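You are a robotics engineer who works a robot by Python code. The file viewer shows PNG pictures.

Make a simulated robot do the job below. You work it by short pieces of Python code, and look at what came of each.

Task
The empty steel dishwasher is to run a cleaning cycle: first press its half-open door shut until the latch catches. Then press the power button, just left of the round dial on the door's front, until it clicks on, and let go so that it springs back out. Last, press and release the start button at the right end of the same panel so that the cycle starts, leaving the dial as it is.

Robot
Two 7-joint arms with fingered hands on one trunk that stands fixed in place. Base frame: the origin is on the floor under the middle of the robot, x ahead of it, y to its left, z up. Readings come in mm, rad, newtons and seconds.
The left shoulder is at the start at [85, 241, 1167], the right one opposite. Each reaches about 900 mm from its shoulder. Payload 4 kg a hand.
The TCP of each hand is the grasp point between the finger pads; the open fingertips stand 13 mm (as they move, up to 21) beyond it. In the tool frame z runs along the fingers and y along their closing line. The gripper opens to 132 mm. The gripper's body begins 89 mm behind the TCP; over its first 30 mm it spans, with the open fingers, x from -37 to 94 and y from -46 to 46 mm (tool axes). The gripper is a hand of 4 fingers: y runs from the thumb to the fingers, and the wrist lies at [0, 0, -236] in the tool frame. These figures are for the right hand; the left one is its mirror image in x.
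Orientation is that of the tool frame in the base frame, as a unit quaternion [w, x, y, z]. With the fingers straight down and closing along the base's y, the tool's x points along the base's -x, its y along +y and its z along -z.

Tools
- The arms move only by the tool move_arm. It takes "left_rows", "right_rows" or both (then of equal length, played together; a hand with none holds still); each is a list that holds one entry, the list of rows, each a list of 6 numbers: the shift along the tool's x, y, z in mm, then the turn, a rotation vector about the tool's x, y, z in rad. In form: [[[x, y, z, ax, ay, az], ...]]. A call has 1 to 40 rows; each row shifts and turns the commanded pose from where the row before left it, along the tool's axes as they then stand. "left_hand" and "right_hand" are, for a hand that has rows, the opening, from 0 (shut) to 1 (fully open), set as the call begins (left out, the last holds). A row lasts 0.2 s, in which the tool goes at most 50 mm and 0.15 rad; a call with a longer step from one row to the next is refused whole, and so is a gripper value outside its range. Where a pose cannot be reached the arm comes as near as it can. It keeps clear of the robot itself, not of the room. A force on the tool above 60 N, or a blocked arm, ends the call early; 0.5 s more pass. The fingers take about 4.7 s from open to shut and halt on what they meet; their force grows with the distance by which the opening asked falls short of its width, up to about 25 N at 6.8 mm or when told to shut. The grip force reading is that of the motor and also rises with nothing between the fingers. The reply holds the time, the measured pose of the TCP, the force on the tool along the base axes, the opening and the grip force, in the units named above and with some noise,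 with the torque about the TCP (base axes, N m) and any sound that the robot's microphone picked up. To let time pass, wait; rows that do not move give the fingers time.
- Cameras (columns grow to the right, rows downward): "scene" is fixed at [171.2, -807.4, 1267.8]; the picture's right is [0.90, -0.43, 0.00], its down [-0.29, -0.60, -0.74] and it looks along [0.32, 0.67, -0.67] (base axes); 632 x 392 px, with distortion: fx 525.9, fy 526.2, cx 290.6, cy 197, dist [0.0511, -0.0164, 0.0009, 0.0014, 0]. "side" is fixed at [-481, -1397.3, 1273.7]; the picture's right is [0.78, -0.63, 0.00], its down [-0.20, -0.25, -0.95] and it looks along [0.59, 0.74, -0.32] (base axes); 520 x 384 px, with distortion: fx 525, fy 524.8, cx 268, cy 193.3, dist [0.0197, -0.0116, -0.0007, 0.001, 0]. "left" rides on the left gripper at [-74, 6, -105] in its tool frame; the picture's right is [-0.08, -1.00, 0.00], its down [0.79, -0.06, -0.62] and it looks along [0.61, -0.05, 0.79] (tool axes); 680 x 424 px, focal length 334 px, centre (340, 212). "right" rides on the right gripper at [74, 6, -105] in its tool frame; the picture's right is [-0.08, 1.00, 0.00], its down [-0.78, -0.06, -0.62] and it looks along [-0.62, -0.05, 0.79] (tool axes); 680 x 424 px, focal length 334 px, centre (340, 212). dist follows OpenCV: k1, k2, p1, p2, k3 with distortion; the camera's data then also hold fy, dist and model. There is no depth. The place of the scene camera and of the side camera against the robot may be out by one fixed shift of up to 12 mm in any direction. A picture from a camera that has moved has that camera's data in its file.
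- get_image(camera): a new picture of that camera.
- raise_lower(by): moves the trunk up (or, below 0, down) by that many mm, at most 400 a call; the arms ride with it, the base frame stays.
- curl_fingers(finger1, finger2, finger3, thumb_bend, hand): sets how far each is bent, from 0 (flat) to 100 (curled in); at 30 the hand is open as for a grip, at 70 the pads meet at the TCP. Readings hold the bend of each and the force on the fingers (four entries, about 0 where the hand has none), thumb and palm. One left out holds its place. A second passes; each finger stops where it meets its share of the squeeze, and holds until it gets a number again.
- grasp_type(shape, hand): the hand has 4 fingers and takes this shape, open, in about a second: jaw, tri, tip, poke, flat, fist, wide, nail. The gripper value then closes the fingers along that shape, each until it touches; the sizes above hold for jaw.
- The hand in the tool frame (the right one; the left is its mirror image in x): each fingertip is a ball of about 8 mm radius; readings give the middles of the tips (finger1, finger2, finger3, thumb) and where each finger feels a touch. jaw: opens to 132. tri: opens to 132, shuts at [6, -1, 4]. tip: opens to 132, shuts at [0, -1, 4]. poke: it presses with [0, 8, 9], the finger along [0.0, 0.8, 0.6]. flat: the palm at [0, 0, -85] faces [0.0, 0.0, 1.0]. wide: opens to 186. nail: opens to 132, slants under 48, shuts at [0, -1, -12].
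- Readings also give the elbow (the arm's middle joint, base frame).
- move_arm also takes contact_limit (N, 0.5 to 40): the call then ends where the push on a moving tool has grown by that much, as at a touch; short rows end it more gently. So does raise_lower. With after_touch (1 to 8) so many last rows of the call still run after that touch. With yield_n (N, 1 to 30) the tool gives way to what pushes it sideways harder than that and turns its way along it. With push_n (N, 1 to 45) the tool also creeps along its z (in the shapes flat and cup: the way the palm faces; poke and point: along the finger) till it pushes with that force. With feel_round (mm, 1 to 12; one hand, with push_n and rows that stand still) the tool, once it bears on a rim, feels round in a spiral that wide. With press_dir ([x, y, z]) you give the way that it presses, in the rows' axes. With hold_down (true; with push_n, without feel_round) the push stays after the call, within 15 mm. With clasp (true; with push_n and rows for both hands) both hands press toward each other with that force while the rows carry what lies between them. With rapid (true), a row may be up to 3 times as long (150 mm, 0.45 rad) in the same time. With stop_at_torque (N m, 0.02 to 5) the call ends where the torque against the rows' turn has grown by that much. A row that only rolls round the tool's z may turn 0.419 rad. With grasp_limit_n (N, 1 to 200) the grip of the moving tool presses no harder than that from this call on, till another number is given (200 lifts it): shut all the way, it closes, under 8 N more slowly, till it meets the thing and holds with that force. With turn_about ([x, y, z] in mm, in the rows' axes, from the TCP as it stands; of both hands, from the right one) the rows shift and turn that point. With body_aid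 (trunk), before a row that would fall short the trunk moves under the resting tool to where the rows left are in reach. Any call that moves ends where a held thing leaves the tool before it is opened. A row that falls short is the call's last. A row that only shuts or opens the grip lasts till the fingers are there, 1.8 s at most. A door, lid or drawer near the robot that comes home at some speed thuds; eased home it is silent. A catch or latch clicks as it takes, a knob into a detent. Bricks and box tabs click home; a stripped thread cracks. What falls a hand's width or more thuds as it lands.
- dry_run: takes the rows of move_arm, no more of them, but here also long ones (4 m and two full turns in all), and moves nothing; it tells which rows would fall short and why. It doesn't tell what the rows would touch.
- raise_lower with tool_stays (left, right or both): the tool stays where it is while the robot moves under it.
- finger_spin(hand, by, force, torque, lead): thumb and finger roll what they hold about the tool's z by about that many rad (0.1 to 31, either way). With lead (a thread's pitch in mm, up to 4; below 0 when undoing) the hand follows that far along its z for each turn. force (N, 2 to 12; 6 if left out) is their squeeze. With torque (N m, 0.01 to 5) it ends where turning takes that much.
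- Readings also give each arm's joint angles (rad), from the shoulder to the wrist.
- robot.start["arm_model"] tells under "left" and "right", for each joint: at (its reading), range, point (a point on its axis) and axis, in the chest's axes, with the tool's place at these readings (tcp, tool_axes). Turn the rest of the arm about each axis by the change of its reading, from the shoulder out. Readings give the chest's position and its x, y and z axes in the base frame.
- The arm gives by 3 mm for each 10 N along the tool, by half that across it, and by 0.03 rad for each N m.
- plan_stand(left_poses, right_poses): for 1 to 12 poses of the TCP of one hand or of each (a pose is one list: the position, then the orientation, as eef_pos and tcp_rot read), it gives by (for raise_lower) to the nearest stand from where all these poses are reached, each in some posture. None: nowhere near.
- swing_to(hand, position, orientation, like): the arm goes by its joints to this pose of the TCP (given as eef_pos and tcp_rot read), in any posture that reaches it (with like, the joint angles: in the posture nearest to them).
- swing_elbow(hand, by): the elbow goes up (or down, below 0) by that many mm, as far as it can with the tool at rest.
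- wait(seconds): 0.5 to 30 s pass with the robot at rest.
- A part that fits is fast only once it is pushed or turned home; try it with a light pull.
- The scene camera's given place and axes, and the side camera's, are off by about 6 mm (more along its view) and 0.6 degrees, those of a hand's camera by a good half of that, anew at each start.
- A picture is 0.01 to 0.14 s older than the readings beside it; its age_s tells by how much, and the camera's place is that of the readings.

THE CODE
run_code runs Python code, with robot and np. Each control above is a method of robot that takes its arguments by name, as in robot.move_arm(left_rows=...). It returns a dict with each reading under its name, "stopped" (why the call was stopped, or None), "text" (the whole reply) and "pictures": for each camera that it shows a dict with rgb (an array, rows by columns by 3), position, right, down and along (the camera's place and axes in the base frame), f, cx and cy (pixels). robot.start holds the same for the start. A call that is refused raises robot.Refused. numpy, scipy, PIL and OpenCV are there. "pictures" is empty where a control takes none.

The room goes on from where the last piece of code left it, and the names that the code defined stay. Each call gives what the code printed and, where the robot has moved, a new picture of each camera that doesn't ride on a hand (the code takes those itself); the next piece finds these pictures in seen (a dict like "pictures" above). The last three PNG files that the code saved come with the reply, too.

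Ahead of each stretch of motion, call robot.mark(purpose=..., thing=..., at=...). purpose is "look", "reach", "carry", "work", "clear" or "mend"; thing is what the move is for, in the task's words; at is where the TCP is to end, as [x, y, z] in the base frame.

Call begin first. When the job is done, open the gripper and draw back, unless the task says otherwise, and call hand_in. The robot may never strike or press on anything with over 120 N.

Request:
begin()

```text
The code runs in /workdir/runs/start0.
time_s: 0.0
left_eef_pos: [458.0, -47.5, 918.0]
left_tcp_rot: [0.0, 0.0, 1.0, 0.0]
left_wrist_force: [-0.5, -0.1, 1.3]
left_wrist_torque: [-0.04, -0.02, -0.02]
left_finger_gap: 131.7
left_grip_force: 0.0
left_shape: jaw
left_bend: [30.0, 30.0, 30.0, 30.0]
left_finger forces: [0.0, 0.0, 0.1, 0.0, 0.0, 0.0]
left_fingertips: [[-22.1, 74.4, 4.9], [0.3, 73.7, 5.1], [23.1, 74.1, 4.9], [0.3, -75.6, 3.2]]
left_joint angles: [2.126, 0.052, 1.079, 1.742, 1.958, 1.075, -0.087]
left_elbow: [407.0, 230.4, 1294.8]
right_eef_pos: [349.3, -378.4, 908.3]
right_tcp_rot: [0.001, 0.0, 1.0, 0.0]
right_wrist_force: [-1.1, 0.7, -0.2]
right_wrist_torque: [0.01, 0.0, 0.02]
right_finger_gap: 131.7
right_grip_force: 0.0
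right_shape: jaw
right_bend: [30.0, 30.0, 30.0, 30.0]
right_finger forces: [0.0, 0.0, 0.0, 0.0, 0.1, 0.0]
right_fingertips: [[23.5, 73.8, 4.9], [0.1, 74.0, 4.7], [-23.3, 74.0, 5.3], [0.8, -75.7, 3.9]]
right_joint angles: [2.925, 0.557, -0.302, 2.393, -1.093, -0.431, -1.028]
right_elbow: [206.6, -430.3, 1432.1]
trunk travel left (down, up): [-181.0, 170.0]
chest position: [63.5, -0.5, 1169.6]
chest axes: [[0.991, -0.0002, -0.1337], [0.0002, 1.0, 0.0], [0.1337, 0.0, 0.991]]
at 0 s; pictures: scene, side
```

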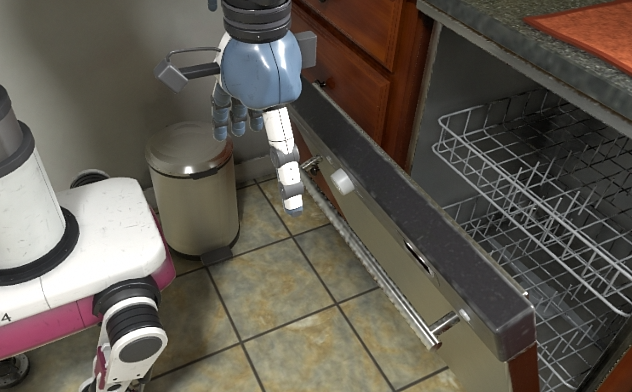

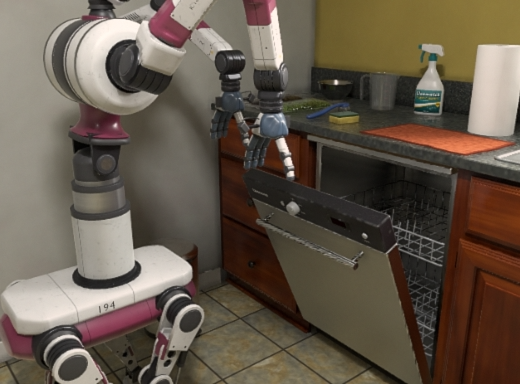

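```python
from PIL import Image
import cv2, json
print(robot.start.keys())
print({k:{kk:vv for kk,vv in v.items() if kk!='rgb'} for k,v in robot.start['pictures'].items()})
print(robot.start['arm_model'])
def save(p,name,s=2,box=None):
    im=Image.fromarray(p['rgb'] if isinstance(p,dict) else p)
    if box: im=im.crop(box)
    im=im.resize((int(im.width*s),int(im.height*s)),Image.LANCZOS)
    im.save(name)
P0=robot.start['pictures']
r=robot.get_image(camera='left'); print(r.keys()); L0=r['pictures']['left']
R0=robot.get_image(camera='right')['pictures']['right']
save(P0['scene'],'scene.png',2.5)
save(L0,'l.png',2);save(R0,'r.png',2)
```

```text
dict_keys(['stopped', 'text', 'time_s', 'left_eef_pos', 'left_tcp_rot', 'left_wrist_force', 'left_wrist_torque', 'left_finger_gap', 'left_grip_force', 'left_shape', 'left_bend', 'left_finger forces', 'left_fingertips', 'left_joint angles', 'left_elbow', 'right_eef_pos', 'right_tcp_rot', 'right_wrist_force', 'right_wrist_torque', 'right_finger_gap', 'right_grip_force', 'right_shape', 'right_bend', 'right_finger forces', 'right_fingertips', 'right_joint angles', 'right_elbow', 'trunk travel left (down, up)', 'chest position', 'chest axes', 'pictures', 'arm_model'])
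{'scene': {'position': array([ 171.2, -807.4, 1267.8]), 'right': array([ 0.9014, -0.4329,  0.    ]), 'down': array([-0.2894, -0.6026, -0.7437]), 'along': array([ 0.3219,  0.6704, -0.6685]), 'f': 525.9, 'cx': 290.6, 'cy': 197.0, 'fy': 526.2, 'dist': array([ 0.0511, -0.0164,  0.0009,  0.0014,  0.    ]), 'model': 'radial', 'age_s': 0.036}, 'right': {'position': array([ 274.8, -373.4, 1013.4]), 'right': array([ 7.910e-02,  9.968e-01, -6.000e-04]), 'down': array([ 0.7836, -0.0618,  0.6181]), 'along': array([ 0.6162, -0.0494, -0.7861]), 'f': 334.1, 'cx': 340.0, 'cy': 212.0, 'age_s': 0.049}, 'left': {'position': array([ 530.6,  -42.1, 1022.2]), 'right': array([ 7.790e-02, -9.969e-01, -2.000e-04]), 'down': array([-0.7854, -0.0615,  0.616 ]), 'along': array([-0.6142, -0.0478, -0.7877]), 'f': 334.1, 'cx': 340.0, 'cy': 212.0, 'age_s': 0.028}, 'side': {'position': array([ -481. , -1397.3,  1273.7]), 'right': array([ 0.7803, -0.6254,  0.    ]), 'down': array([-0.1991, -0.2485, -0.948 ]), 'along': array([ 0.5928,  0.7397, -0.3184]), 'f': 525.0, 'cx': 268.0, 'cy': 193.3, 'fy': 524.8, 'dist': array([ 0.0197, -0.0116, -0.0007,  0.001 ,  0.    ]), 'model': 'radial', 'age_s': 0.048}}
{'left': {'at': [2.12581, 0.05323, 1.07809, 1.74131, 1.95774, 1.0753, -0.08762], 'range': [[-1.15192, 2.96706], [-0.40143, 2.56563], [-2.56563, 2.56563], [0.03491, 2.51327], [-2.86234, 2.86234], [-2.00713, 2.00713], [-3.00197, 3.00197]], 'point': [[20.0, 170.2, 0.0], [20.0, 241.2, 0.0], [107.4, 246.7, 54.2], [320.1, 232.6, 169.1], [361.3, 140.9, 136.2], [391.6, -47.8, 36.9], [399.0, -47.8, -17.6]], 'axis': [[0.0, -1.0, 0.0], [-0.527, 0.0, 0.8498], [-0.8486, -0.0531, -0.5263], [0.443, 0.4723, -0.762], [-0.1408, 0.8761, 0.4611], [0.9871, 0.0883, 0.1335], [-0.134, -0.0005, 0.991]], 'slides': [False, False, False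, False, False, False, False], 'tcp': [423.3, -47.7, -197.3], 'tool_axes': [[-0.991, -0.0009, -0.134], [-0.001, 1.0, 0.0004], [0.134, 0.0005, -0.991]]}, 'right': {'at': [2.92447, 0.55676, -0.30229, 2.39302, -1.09188, -0.43162, -1.0287], 'range': [[-1.15192, 2.96706], [-0.40143, 2.56563], [-2.56563, 2.56563], [0.03491, 2.51327], [-2.86234, 2.86234], [-2.00713, 2.00713], [-3.00197, 3.00197]], 'point': [[20.0, -170.2, 0.0], [20.0, -241.2, 0.0], [38.8, -295.6, 85.4], [110.1, -430.2, 273.6], [182.3, -425.0, 196.4], [285.1, -378.6, 12.8], [292.5, -378.7, -41.7]], 'axis': [[0.0, -1.0, 0.0], [0.9765, 0.0, -0.2155], [0.1829, -0.5284, 0.829], [0.3994, 0.8105, 0.4285], [0.4773, 0.2152, -0.852], [0.5106, -0.857, 0.0696], [0.1344, -0.0004, -0.9909]], 'slides': [False, False, False, False, False, False, False], 'tcp': [316.9, -378.7, -221.4], 'tool_axes': [[-0.9909, 0.0007, -0.1344], [0.0007, 1.0, -0.0003], [0.1344, -0.0004, -0.9909]]}}
dict_keys(['stopped', 'text', 'taken', 'pictures'])
at 0 s; pictures: scene.png, l.png, r.png
```

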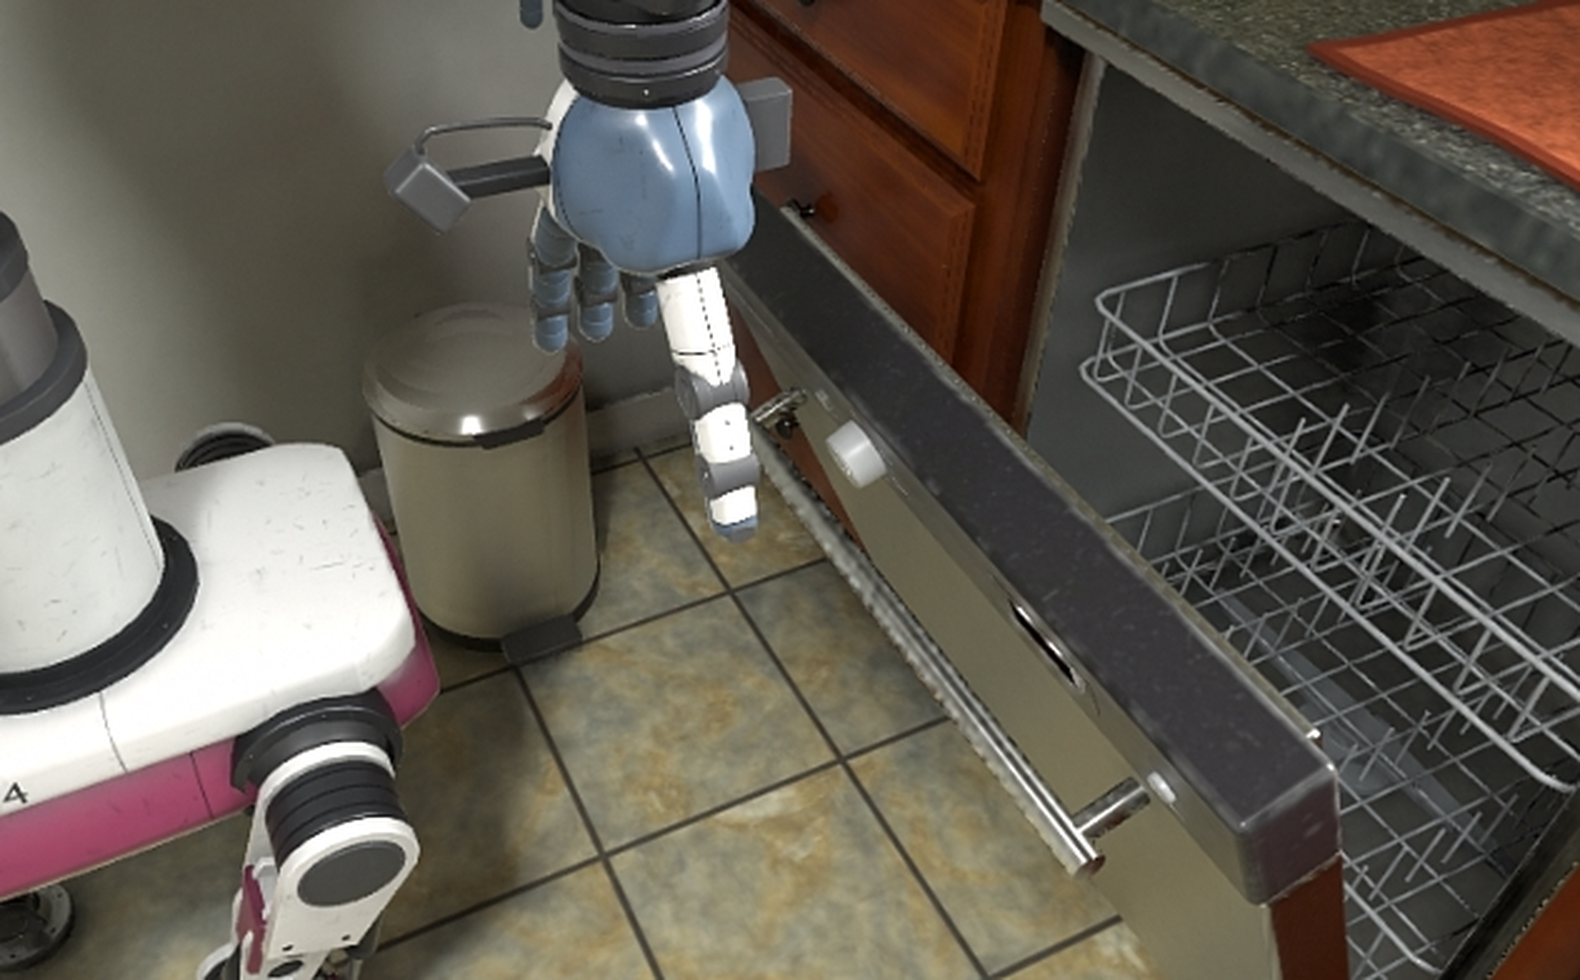

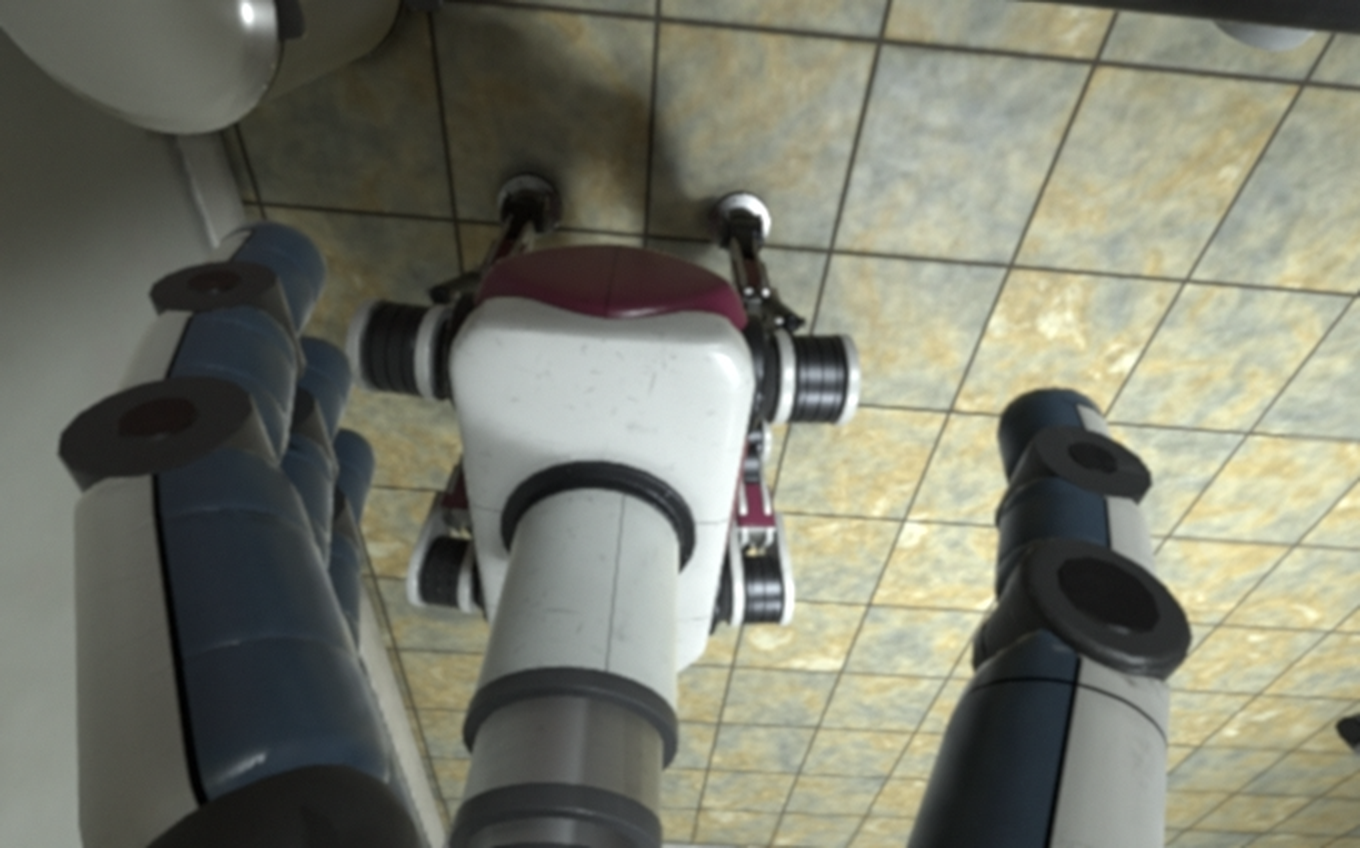

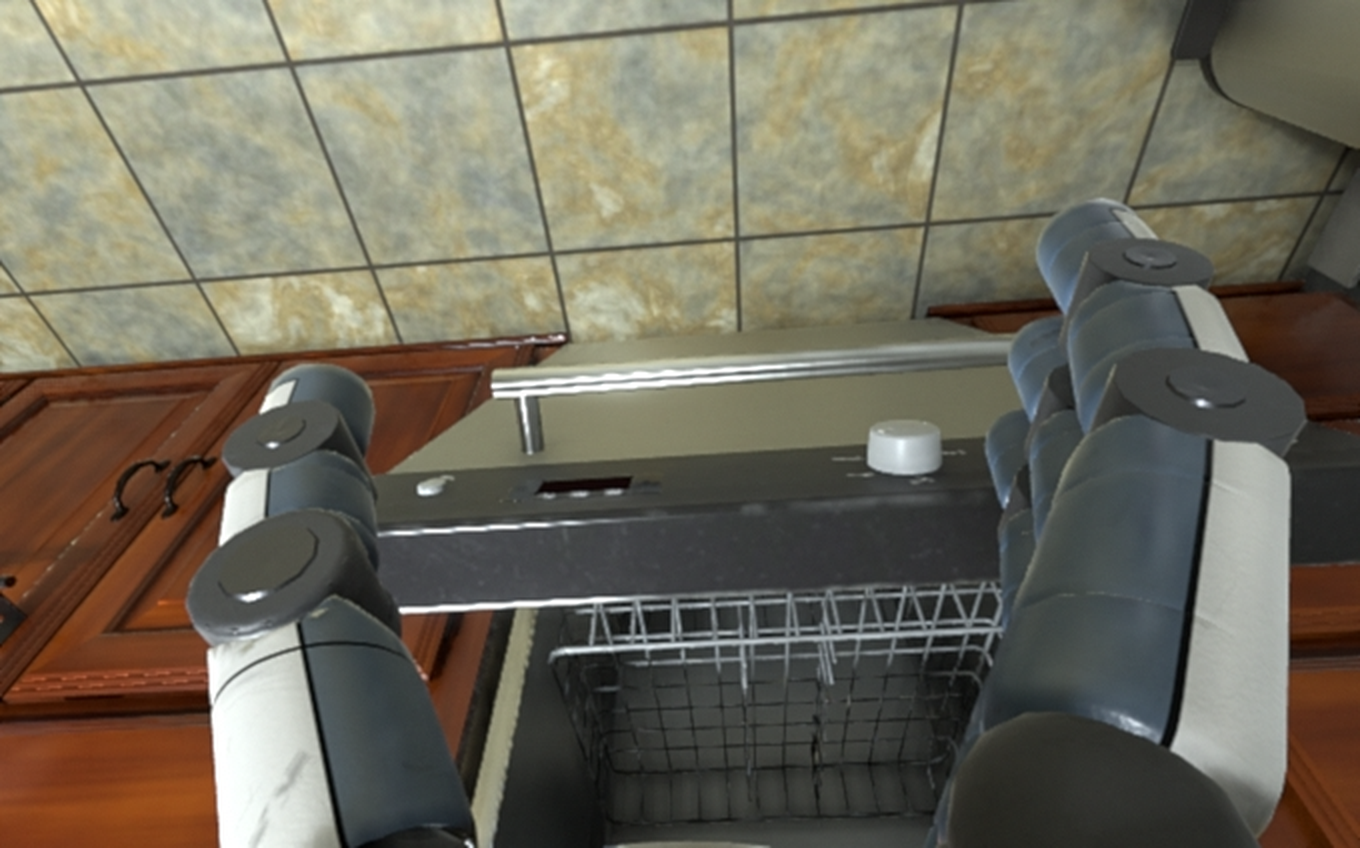

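```python
def grid(p,name,box,s,step=10):
    rgb=p['rgb'] if isinstance(p,dict) else p
    im=Image.fromarray(rgb).crop(box); im=im.resize((int(im.width*s),int(im.height*s)),Image.BICUBIC)
    a=np.array(im)
    for u in range((box[0]//step+1)*step,box[2],step):
        x=int((u-box[0]+0.5)*s); cv2.line(a,(x,0),(x,8),(0,255,0),1); cv2.putText(a,str(u),(x-12,20),0,0.38,(0,255,0),1)
        for v in range((box[1]//step+1)*step,box[3],step):
            y=int((v-box[1]+0.5)*s); cv2.circle(a,(x,y),1,(0,255,0),-1)
    for v in range((box[1]//step+1)*step,box[3],step):
        y=int((v-box[1]+0.5)*s); cv2.line(a,(0,y),(8,y),(0,255,0),1); cv2.putText(a,str(v),(10,y+4),0,0.38,(0,255,0),1)
    Image.fromarray(a).save(name)
def avg(cam,n=6):
    ps=[robot.get_image(camera=cam)['pictures'][cam] for _ in range(n)]
    p=dict(ps[0]); p['rgb']=np.mean([q['rgb'].astype(float) for q in ps],0).round().astype(np.uint8)
    for k in ['position','right','down','along']: p[k]=np.mean([q[k] for q in ps],0)
    return p
S0=avg('side');C0=avg('scene');R0=avg('right')
grid(S0,'s.png',(230,120,480,384),5)
grid(C0,'c.png',(280,60,560,392),4)
grid(R0,'r.png',(170,130,530,330),4)
```

```text
at 0 s; pictures: s.png, c.png, r.png
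```

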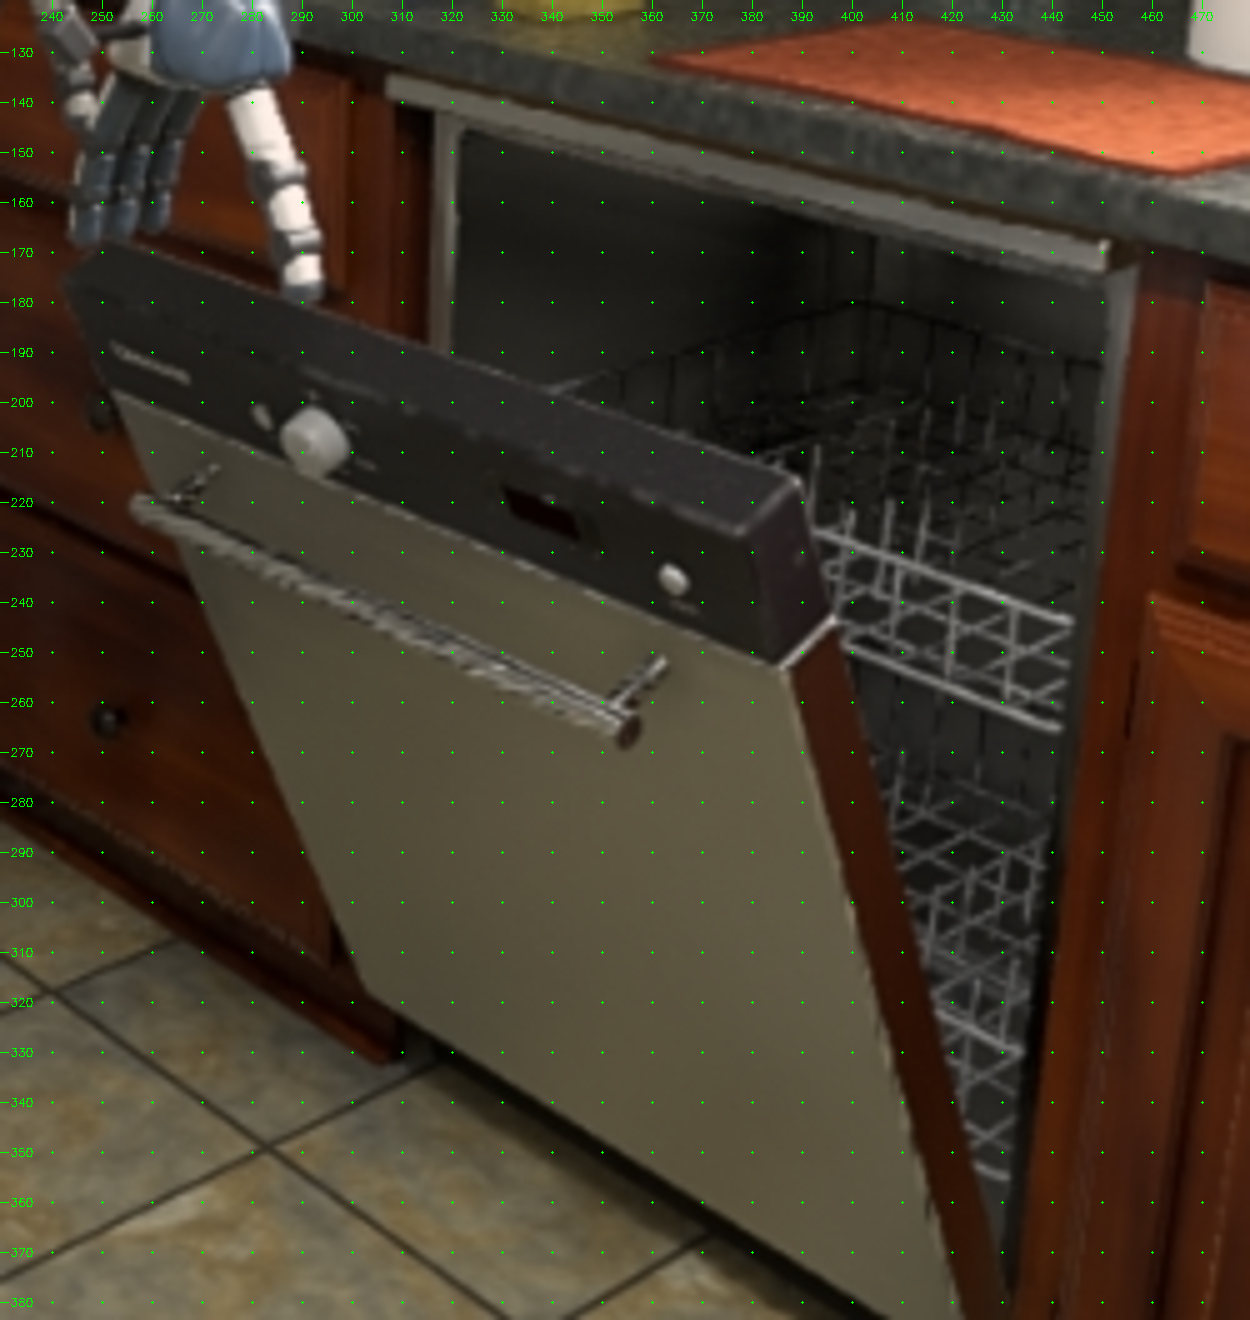

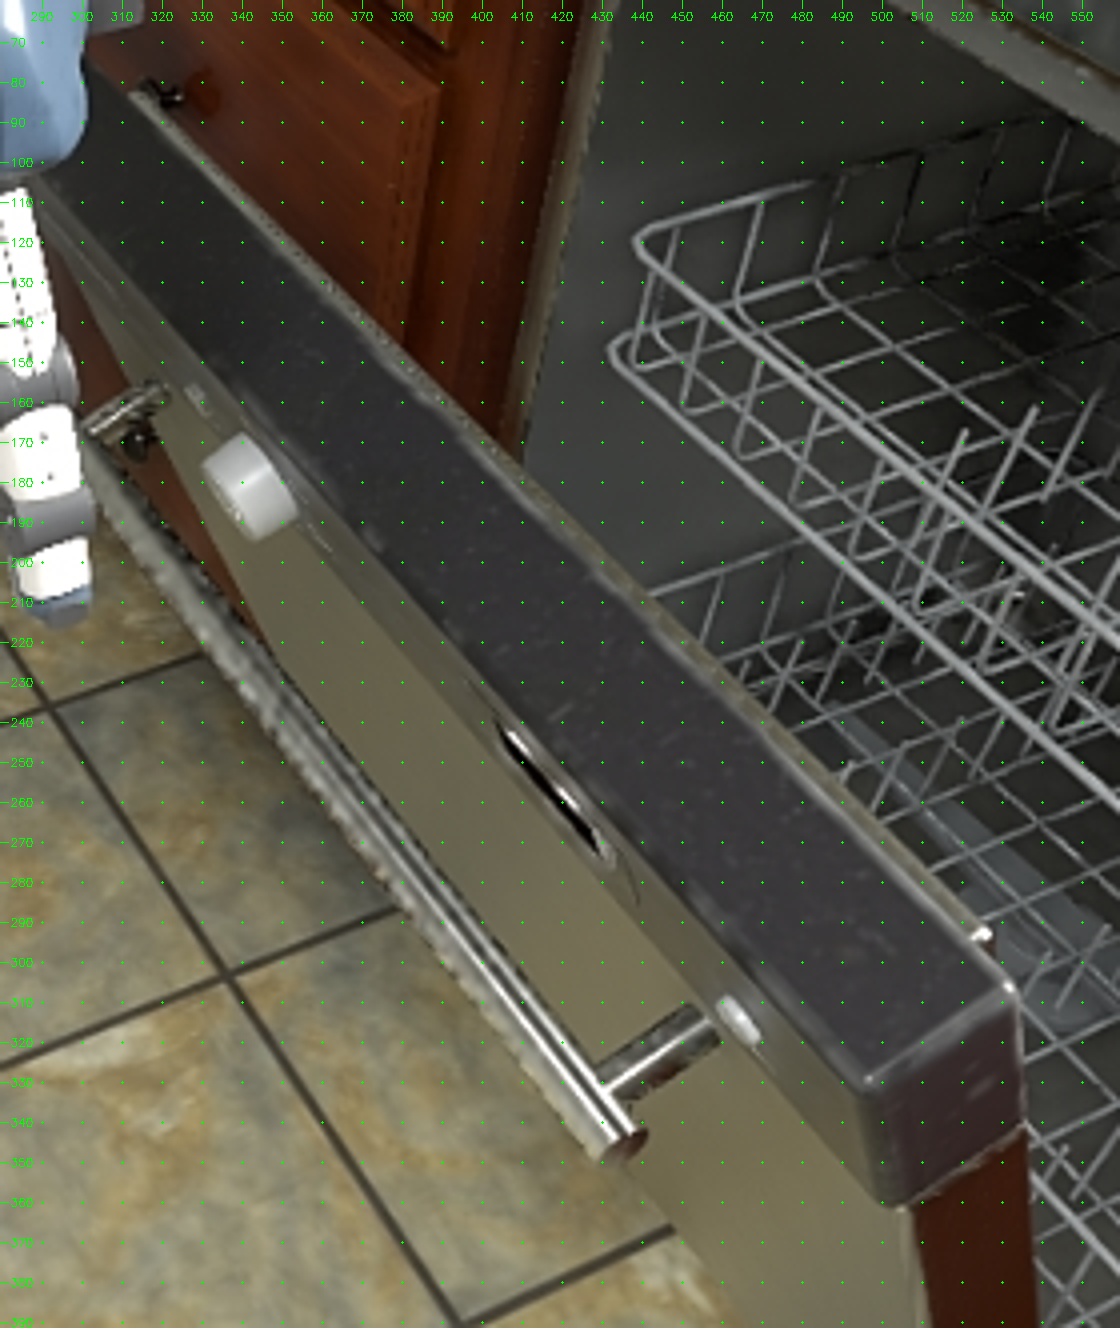

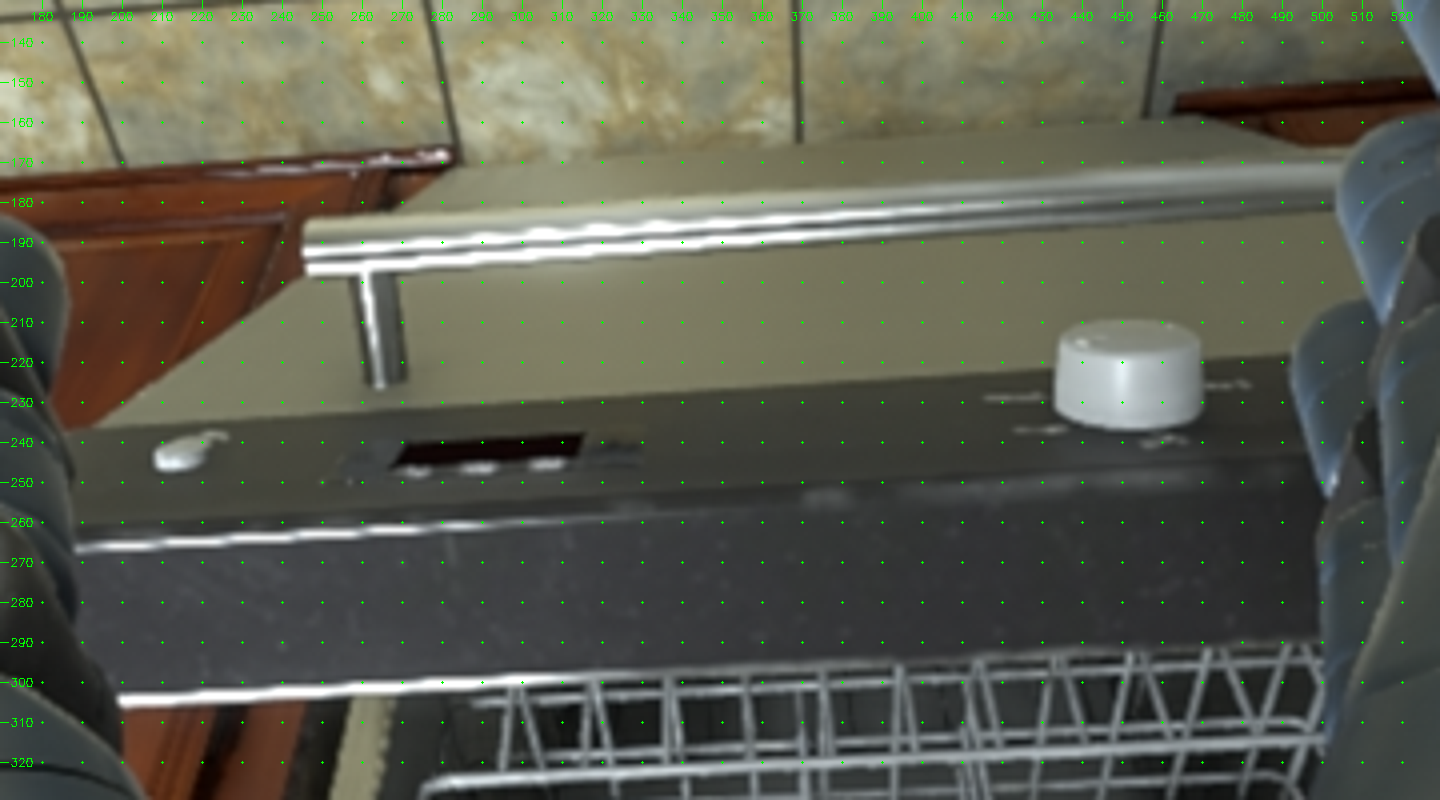

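```python
np.set_printoptions(precision=3,suppress=True,linewidth=150)
from scipy.spatial.transform import Rotation as Rot
def Km(p): return np.array([[p['f'],0,p['cx']],[0,p.get('fy',p['f']),p['cy']],[0,0,1.]])
def ray(p,uv):
    d=np.array(p.get('dist',np.zeros(5)),float)
    n=cv2.undistortPoints(np.array([[uv]],float),Km(p),d)[0,0]
    v=n[0]*np.array(p['right'])+n[1]*np.array(p['down'])+np.array(p['along'])
    return np.array(p['position'],float),v/np.linalg.norm(v)
def proj(p,X):
    X=np.atleast_2d(np.array(X,float))-p['position']
    c=np.stack([X@p['right'],X@p['down'],X@p['along']],1)
    return cv2.projectPoints(c,np.zeros(3),np.zeros(3),Km(p),np.array(p.get('dist',np.zeros(5)),float))[0].reshape(-1,2).squeeze()
def tri(obs):
    A=np.zeros((3,3));b=np.zeros(3)
    for p,uv in obs:
        o,d=ray(p,uv);M=np.eye(3)-np.outer(d,d);A+=M;b+=M@o
    X=np.linalg.solve(A,b)
    A=np.zeros((3,3));b=np.zeros(3)
    for p,uv in obs:
        o,d=ray(p,uv);M=(np.eye(3)-np.outer(d,d))/np.linalg.norm(X-o)**2;A+=M;b+=M@o
    X=np.linalg.solve(A,b)
    return X,[ (proj(p,X)-uv).round(1) for p,uv in obs]
def onplane(p,uv,n,d):
    o,v=ray(p,uv);n=np.array(n,float);return o+v*(d-n@o)/(n@v)
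F={'start':[(S0,(364.3,235.5)),(C0,(463.5,315)),(R0,(214.5,241.5))],
'dial':[(S0,(290,209)),(C0,(336.5,184)),(R0,(452,214))],
'power':[(S0,(282,203)),(C0,(328.5,159.5))],
'handleR':[(S0,(355,266)),(C0,(436.5,346)),(R0,(246,191.5))],
'postR':[(S0,(362,252)),(C0,(456,316)),(R0,(266,224))],
'topfrontR':[(S0,(378,226)),(C0,(497,329.5))],
'topbackR':[(S0,(389,215.5)),(C0,(532,306))],
'panelbotR':[(S0,(386,253)),(C0,(504,361.5))],
'botleft':[(S0,(303.5,319)),(R0,(468,159.5))],
'rack':[(S0,(317,142)),(C0,(436,22))],
}
for k,o in F.items(): print(k,*tri(o))
for k in ['start','dial','handleR']: print(k,'fixed only',*tri(F[k][:2]))
for uv in [(283,349),(240,317),(371,367)]: print(onplane(S0,uv,[0,0,1],0))
for uv in [(292,236),(337,304),(241,342),(207,267)]: print(onplane(C0,uv,[0,0,1],0))
for uv in [(275,126),(368,119),(463,112),(185,133)]: print(onplane(R0,uv,[0,0,1],0))
def RM(q): return Rot.from_quat([q[1],q[2],q[3],q[0]]).as_matrix()
st=robot.start
tips=np.array(st['right_eef_pos'])+np.array(st['right_fingertips'])@RM(st['right_tcp_rot']).T
print(proj(S0,tips),proj(C0,tips))
```

```text
start [ 536.794 -545.666  719.343] [array([ 1.2, -0.8]), array([ 1.1, -1.8]), array([-0.1, -1. ])]
dial [ 512.255 -268.673  725.518] [array([ 0.7, -2.1]), array([1. , 0.3]), array([ 0.2, -0.5])]
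power [ 539.593 -191.793  711.641] [array([-0.7, -0.3]), array([0.3, 0.2])]
handleR [ 530.707 -526.653  625.061] [array([ 1.8, -1.3]), array([ 0.7, -0.8]), array([ 0.1, -0.8])]
postR [ 577.589 -505.64   642.41 ] [array([ 0.8, -0.1]), array([ 1.1, -1.9]), array([-0.2, -0.9])]
topfrontR [ 523.603 -599.314  765.281] [array([ 1.1, -0.1]), array([-0.7, -0.1])]
topbackR [ 565.684 -599.913  784.54 ] [array([ 1.4, -0.2]), array([-0.9, -0.1])]
panelbotR [ 558.931 -603.144  680.375] [array([ 0.9, -0.1]), array([-0.6, -0.1])]
botleft [819.147 -16.224  92.568] [array([ 1.1, -0.3]), array([ 0.2, -0.3])]
rack [849.625 -37.034 834.96 ] [array([1.9, 0.5]), array([-1.2, -0.5])]
start fixed only [ 534.321 -546.212  718.002] [array([ 0.7, -0. ]), array([-0.4, -0.1])]
dial fixed only [ 518.475 -256.404  714.224] [array([-0.4, -0.1]), array([0.2, 0.1])]
handleR fixed only [ 531.365 -524.252  619.789] [array([1.2, 0. ]), array([-0.7, -0.2])]
[700.553 -19.654   0.   ]
[704.58  282.637   0.   ]
[ 889.855 -317.472    0.   ]
[701.825 286.973   0.   ]
[701.188 -17.816   0.   ]
[400.466 -14.265   0.   ]
[403.242 281.786   0.   ]
[ 702.754 -617.261    0.   ]
[ 702.819 -319.101    0.   ]
[703.374 -22.77    0.   ]
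[ 703.458 -914.078    0.   ]
[[247.882 162.997]
 [254.792 161.466]
 [261.614 160.262]
 [291.058 173.442]] [[225.25  132.945]
 [243.355 127.866]
 [261.122 123.529]
 [297.342 202.931]]
at 0 s; pictures: none, as the robot has not moved
```

```python
grid(C0,'c.png',(400,0,632,160),5)
grid(S0,'s.png',(290,110,500,210),6)
def Q(R):
    q=Rot.from_matrix(R).as_quat(); return [float(q[3]),float(q[0]),float(q[1]),float(q[2])]
def ori(pitch,yaw=0,roll=0):
    p=np.radians(pitch)
    z=np.array([np.cos(p),0,-np.sin(p)]);y=np.array([0,1.,0]);x=np.cross(y,z)
    return Rot.from_euler('z',yaw,degrees=True).as_matrix()@np.stack([x,y,z],1)@Rot.from_euler('z',roll,degrees=True).as_matrix()
for p in [0,10,20,30]:
  for yaw in [0,-20]:
    poses=[[500,-355,720]+Q(ori(p)),[815,-355,790]+Q(ori(p)),[810,-205,785]+Q(ori(p,yaw)),[810,-546,785]+Q(ori(p,yaw))]
    print(p,yaw,robot.plan_stand(right_poses=poses)['text'],'| door only:',robot.plan_stand(right_poses=poses[:2])['text'])
```

```text
0 0 by: -100.0 | door only: by: -100.0
0 -20 by: None | door only: by: -100.0
10 0 by: -100.0 | door only: by: -100.0
10 -20 by: None | door only: by: -100.0
20 0 by: -100.0 | door only: by: -100.0
20 -20 by: -100.0 | door only: by: -100.0
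30 0 by: -100.0 | door only: by: -100.0
30 -20 by: None | door only: by: -100.0
at 0 s; pictures: scene, side, c.png, s.png
```

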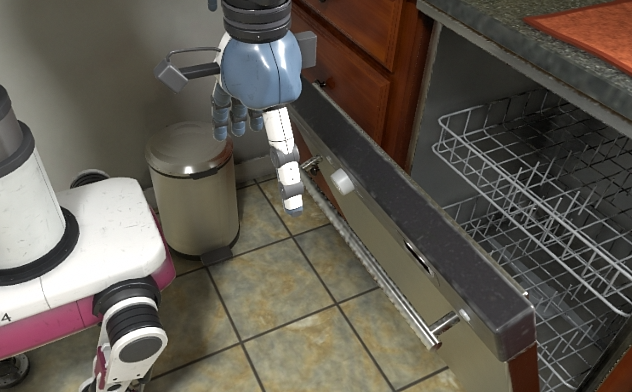

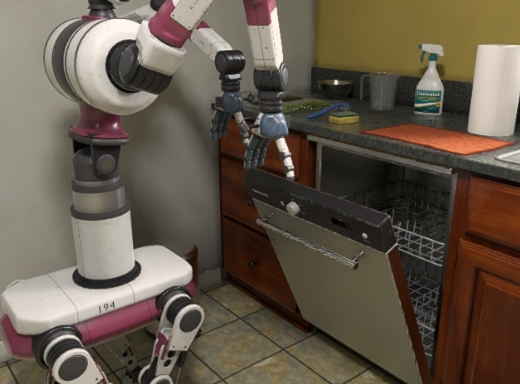

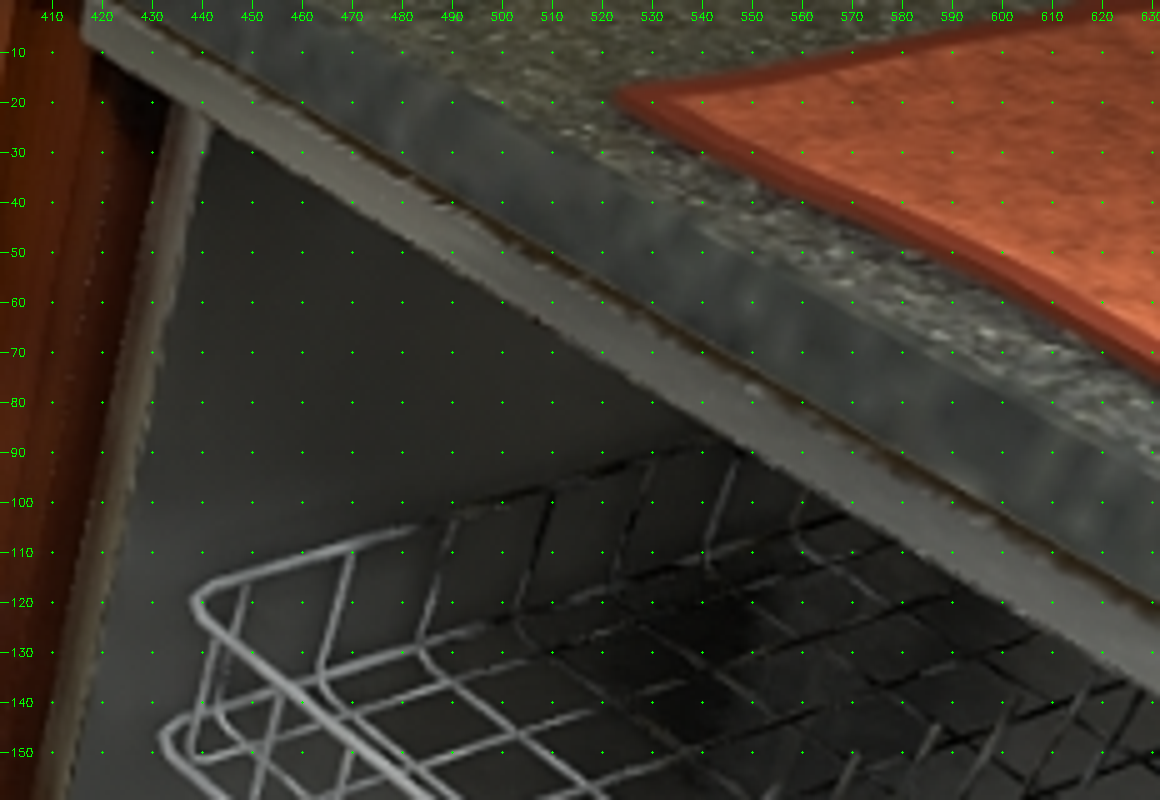

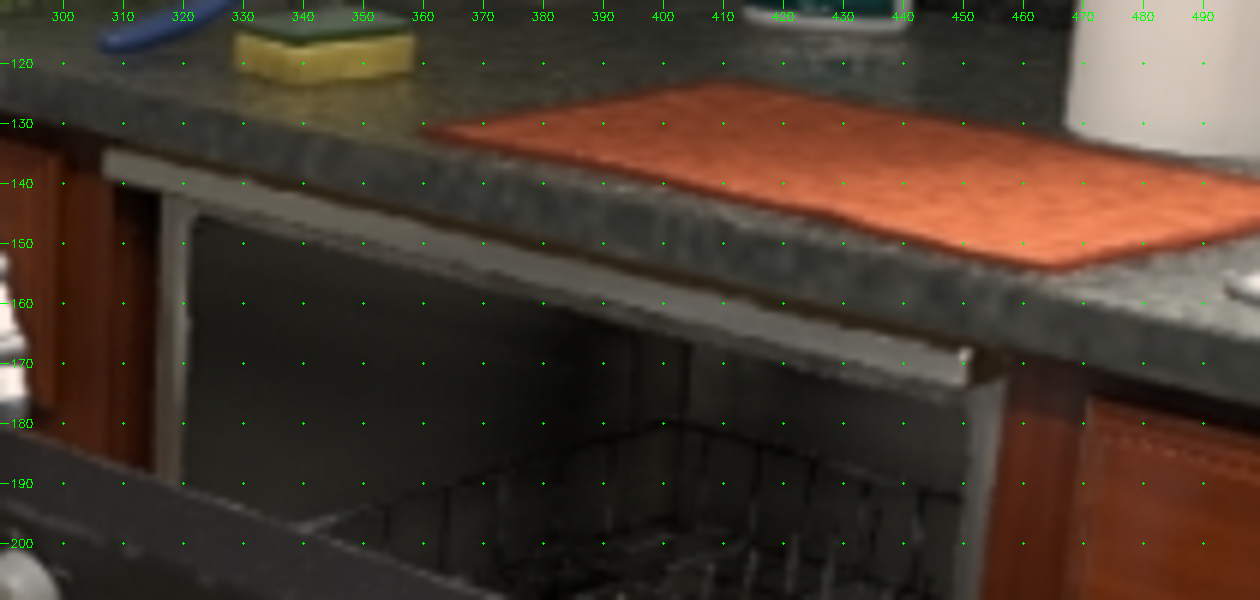

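```python
def yline(obs):
    A=[];b=[]
    for p,uv in obs:
        o,d=ray(p,uv);n=np.array([d[2],-d[0]]);n/=np.linalg.norm(n);A.append(n);b.append(n@o[[0,2]])
    return np.linalg.lstsq(np.array(A),np.array(b),rcond=None)[0]
print('strip bottom',yline([(S0,(307,139)),(S0,(450.5,173.5)),(C0,(416,7)),(C0,(570,102))]))
print('strip top',yline([(S0,(307,134)),(S0,(450.5,167.5)),(C0,(480,35)),(C0,(600,105))]))
print('counter bottom',yline([(S0,(380,149)),(S0,(450.5,165.5)),(C0,(480,33)),(C0,(600,102))]))
print('counter top',yline([(S0,(380,139.5)),(S0,(450,155)),(C0,(500,22)),(C0,(600,74))]))
print('strip left corner',tri([(S0,(307,139)),(C0,(416,7))]))
print('mat',tri([(S0,(359,131.5)),(C0,(521.5,18.5))]))
print('door bottom',yline([(S0,(303.5,319)),(S0,(400,379.5)),(R0,(468,159.5)),(R0,(283,171))]))
print('door top front',yline([(S0,(378,226)),(C0,(497,329.5)),(R0,(250,263))]))
def rows_from(p0,R0_,poses):
    rows=[];p=np.array(p0,float);R=R0_
    for p1,R1 in poses:
        rows.append([*(R.T@(np.array(p1)-p)),*Rot.from_matrix(R.T@R1).as_rotvec()]);p=np.array(p1,float);R=R1
    return [[float(v) for v in r] for r in rows]
def seg(p0,R0_,p1,R1,n,ctrl=None,ease=False):
    p0=np.array(p0,float);p1=np.array(p1,float);rv=Rot.from_matrix(R0_.T@R1).as_rotvec();out=[]
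    for i in range(1,n+1):
        t=i/n
        if ease: t=0.5*t+0.5*(3*t*t-2*t**3)
        p=p0+(p1-p0)*t if ctrl is None else (1-t)**2*p0+2*t*(1-t)*np.array(ctrl)+t*t*p1
        out.append((p,R0_@Rot.from_rotvec(rv*t).as_matrix()))
    return out
p0=st['right_eef_pos'];Rr=RM(st['right_tcp_rot'])
for p in [10,20,30,40]:
    path=seg(p0,Rr,[490,-355,730],ori(p),12,ctrl=[380,-365,750])+seg([490,-355,730],ori(p),[815,-355,790],ori(p),10)
    print(p,robot.dry_run(right_rows=[rows_from(p0,Rr,path)])['text'])
```

```text
strip bottom [848.396 839.584]
strip top [848.916 857.71 ]
counter bottom [836.294 868.809]
counter top [850.001 895.26 ]
strip left corner (array([861.202,  40.063, 833.05 ]), [array([0., 0.]), array([-0., -0.])])
mat (array([ 878.219, -207.029,  900.367]), [array([ 1.1, -0.1]), array([-0.8, -0. ])])
door bottom [821.987  86.059]
door top front [528.438 762.971]
10 every row is in reach
right fingertips at the last pose, as now bent (base frame): [[816.0, -282.0, 767.0], [820.0, -282.0, 789.0], [824.0, -282.0, 812.0], [819.0, -431.0, 790.0]]
20 every row is in reach
right fingertips at the last pose, as now bent (base frame): [[812.0, -282.0, 766.0], [820.0, -282.0, 788.0], [828.0, -282.0, 809.0], [819.0, -431.0, 788.0]]
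30 every row is in reach
right fingertips at the last pose, as now bent (base frame): [[807.0, -282.0, 767.0], [819.0, -282.0, 787.0], [830.0, -282.0, 807.0], [818.0, -431.0, 787.0]]
40 every row is in reach
right fingertips at the last pose, as now bent (base frame): [[804.0, -282.0, 769.0], [818.0, -282.0, 787.0], [833.0, -282.0, 804.0], [817.0, -431.0, 788.0]]
at 0 s; pictures: scene, side
```

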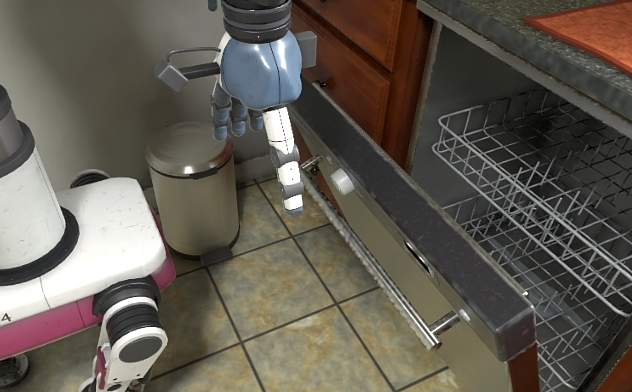

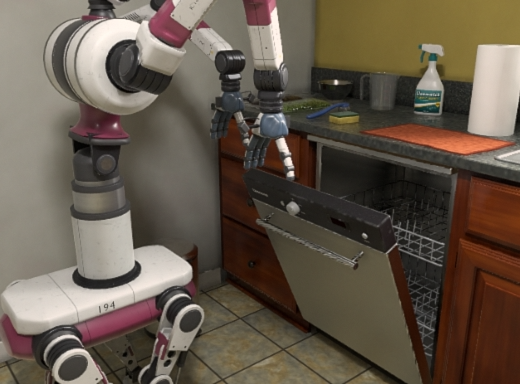

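```python
print(onplane(S0,(450.5,173.5),[0,1,0],-603),onplane(S0,(307,139),[0,1,0],-10),onplane(C0,(416,7),[0,1,0],-10))
print(onplane(S0,(457,173),[0,1,0],-603),onplane(S0,(316.5,142),[0,1,0],-10),onplane(C0,(434,20),[0,1,0],-10))
for p in [10,20,30,40]:
  for yaw in [0,-20,-35]:
    path=seg(p0,Rr,[490,-355,730],ori(p),12,ctrl=[380,-365,750])+seg([490,-355,730],ori(p),[840,-355,790],ori(p),8)
    path+=[([780,-355,790],ori(p)),([780,-205,785],ori(p,yaw)),([830,-205,785],ori(p,yaw)),([780,-205,785],ori(p,yaw)),([780,-546,785],ori(p,yaw)),([830,-546,785],ori(p,yaw))]
    print(p,yaw,robot.dry_run(right_rows=[rows_from(p0,Rr,path)])['text'].split('right fingertips')[0])
```

```text
[ 818.038 -603.     851.711] [814.317 -10.    848.459] [820.483 -10.    858.706]
[ 851.234 -603.     847.072] [863.128 -10.    830.143] [870.608 -10.    823.45 ]
10 0 right hand would fall short: row 26 (row 26: the arm is stretched; short by 28.0 mm and 0.0 rad; the last pose is in reach with the trunk moved by -100.0 mm; with body_aid the robot looks for a place from which the rows are in reach)

10 -20 every row is in reach

10 -35 right hand would fall short: row 23, 26 (row 23: the arm would meet the other arm; short by 25.0 mm and 0.0 rad; the last pose is in reach with the trunk moved by -100.0 mm; with body_aid the robot looks for a place from which the rows are in reach)

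20 0 right hand would fall short: row 26 (row 26: the arm is stretched; short by 13.0 mm and 0.0 rad; the last pose is in reach with the trunk moved by -100.0 mm; with body_aid the robot looks for a place from which the rows are in reach)

20 -20 every row is in reach

20 -35 every row is in reach

30 0 right hand would fall short: row 26 (row 26: the arm is stretched; short by 11.0 mm and 0.0 rad; the last pose is in reach with the trunk moved by -100.0 mm; with body_aid the robot looks for a place from which the rows are in reach)

30 -20 every row is in reach

30 -35 every row is in reach

40 0 right hand would fall short: row 26 (row 26: the arm is stretched; short by 19.0 mm and 0.0 rad; the last pose is in reach with the trunk moved by -100.0 mm; with body_aid the robot looks for a place from which the rows are in reach)

40 -20 every row is in reach

40 -35 right hand would fall short: row 26 (row 26: the arm is stretched; short by 7.0 mm and 0.0 rad; the last pose is in reach with the trunk moved by -100.0 mm; with body_aid the robot looks for a place from which the rows are in reach)
at 0 s; pictures: scene, side
```

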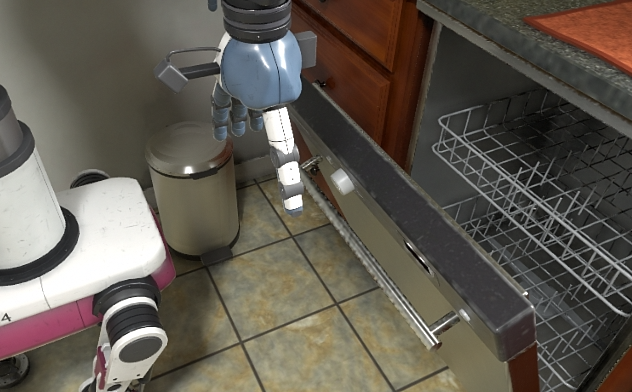

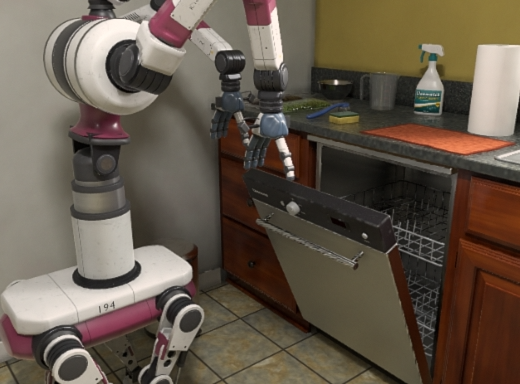

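```python
robot.mark(purpose='reach',thing='dishwasher door',at=[495,-360,715])
r=robot.grasp_type(shape='fist',hand='right'); print(r['text'])
C1=avg('scene',3);R1=avg('right',3)
save(C1,'c.png',4,(140,0,380,240));save(R1,'r.png',2)
```

```text
time_s: 1.6
left_eef_pos: [458.0, -47.4, 917.9]
left_tcp_rot: [0.0, -0.001, 1.0, 0.0]
left_wrist_force: [0.4, -0.8, -0.5]
left_wrist_torque: [-0.02, -0.05, 0.02]
left_finger_gap: 131.7
left_grip_force: 0.0
left_shape: jaw
left_bend: [30.0, 30.0, 30.0, 30.0]
left_finger forces: [0.1, 0.0, 0.0, 0.0, 0.0, 0.0]
left_fingertips: [[-22.1, 74.4, 4.9], [0.3, 73.7, 5.1], [23.1, 74.1, 4.9], [0.3, -75.6, 3.2]]
left_joint angles: [2.126, 0.052, 1.079, 1.742, 1.958, 1.075, -0.087]
left_elbow: [407.0, 230.4, 1294.8]
right_eef_pos: [349.5, -378.3, 908.3]
right_tcp_rot: [0.002, 0.0, 1.0, 0.0]
right_wrist_force: [0.6, 0.3, 0.4]
right_wrist_torque: [0.0, 0.05, -0.03]
right_finger_gap: 0.0
right_grip_force: 0.0
right_shape: fist
right_bend: [100.0, 73.0, 100.0, 39.0]
right_finger forces: [0.1, 0.1, 0.0, 0.0, 0.0, 0.0]
right_fingertips: [[23.1, -39.3, -97.0], [-1.3, -1.7, 6.0], [-22.6, -39.9, -101.0], [0.5, -9.7, 0.8]]
right_joint angles: [2.925, 0.557, -0.302, 2.393, -1.093, -0.431, -1.028]
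right_elbow: [206.6, -430.3, 1432.1]
trunk travel left (down, up): [-181.0, 170.0]
chest position: [63.5, -0.5, 1169.6]
chest axes: [[0.991, 0.0, -0.1338], [0.0, 1.0, 0.0], [0.1338, 0.0, 0.991]]
at 2 s; pictures: scene, side, c.png, r.png
```

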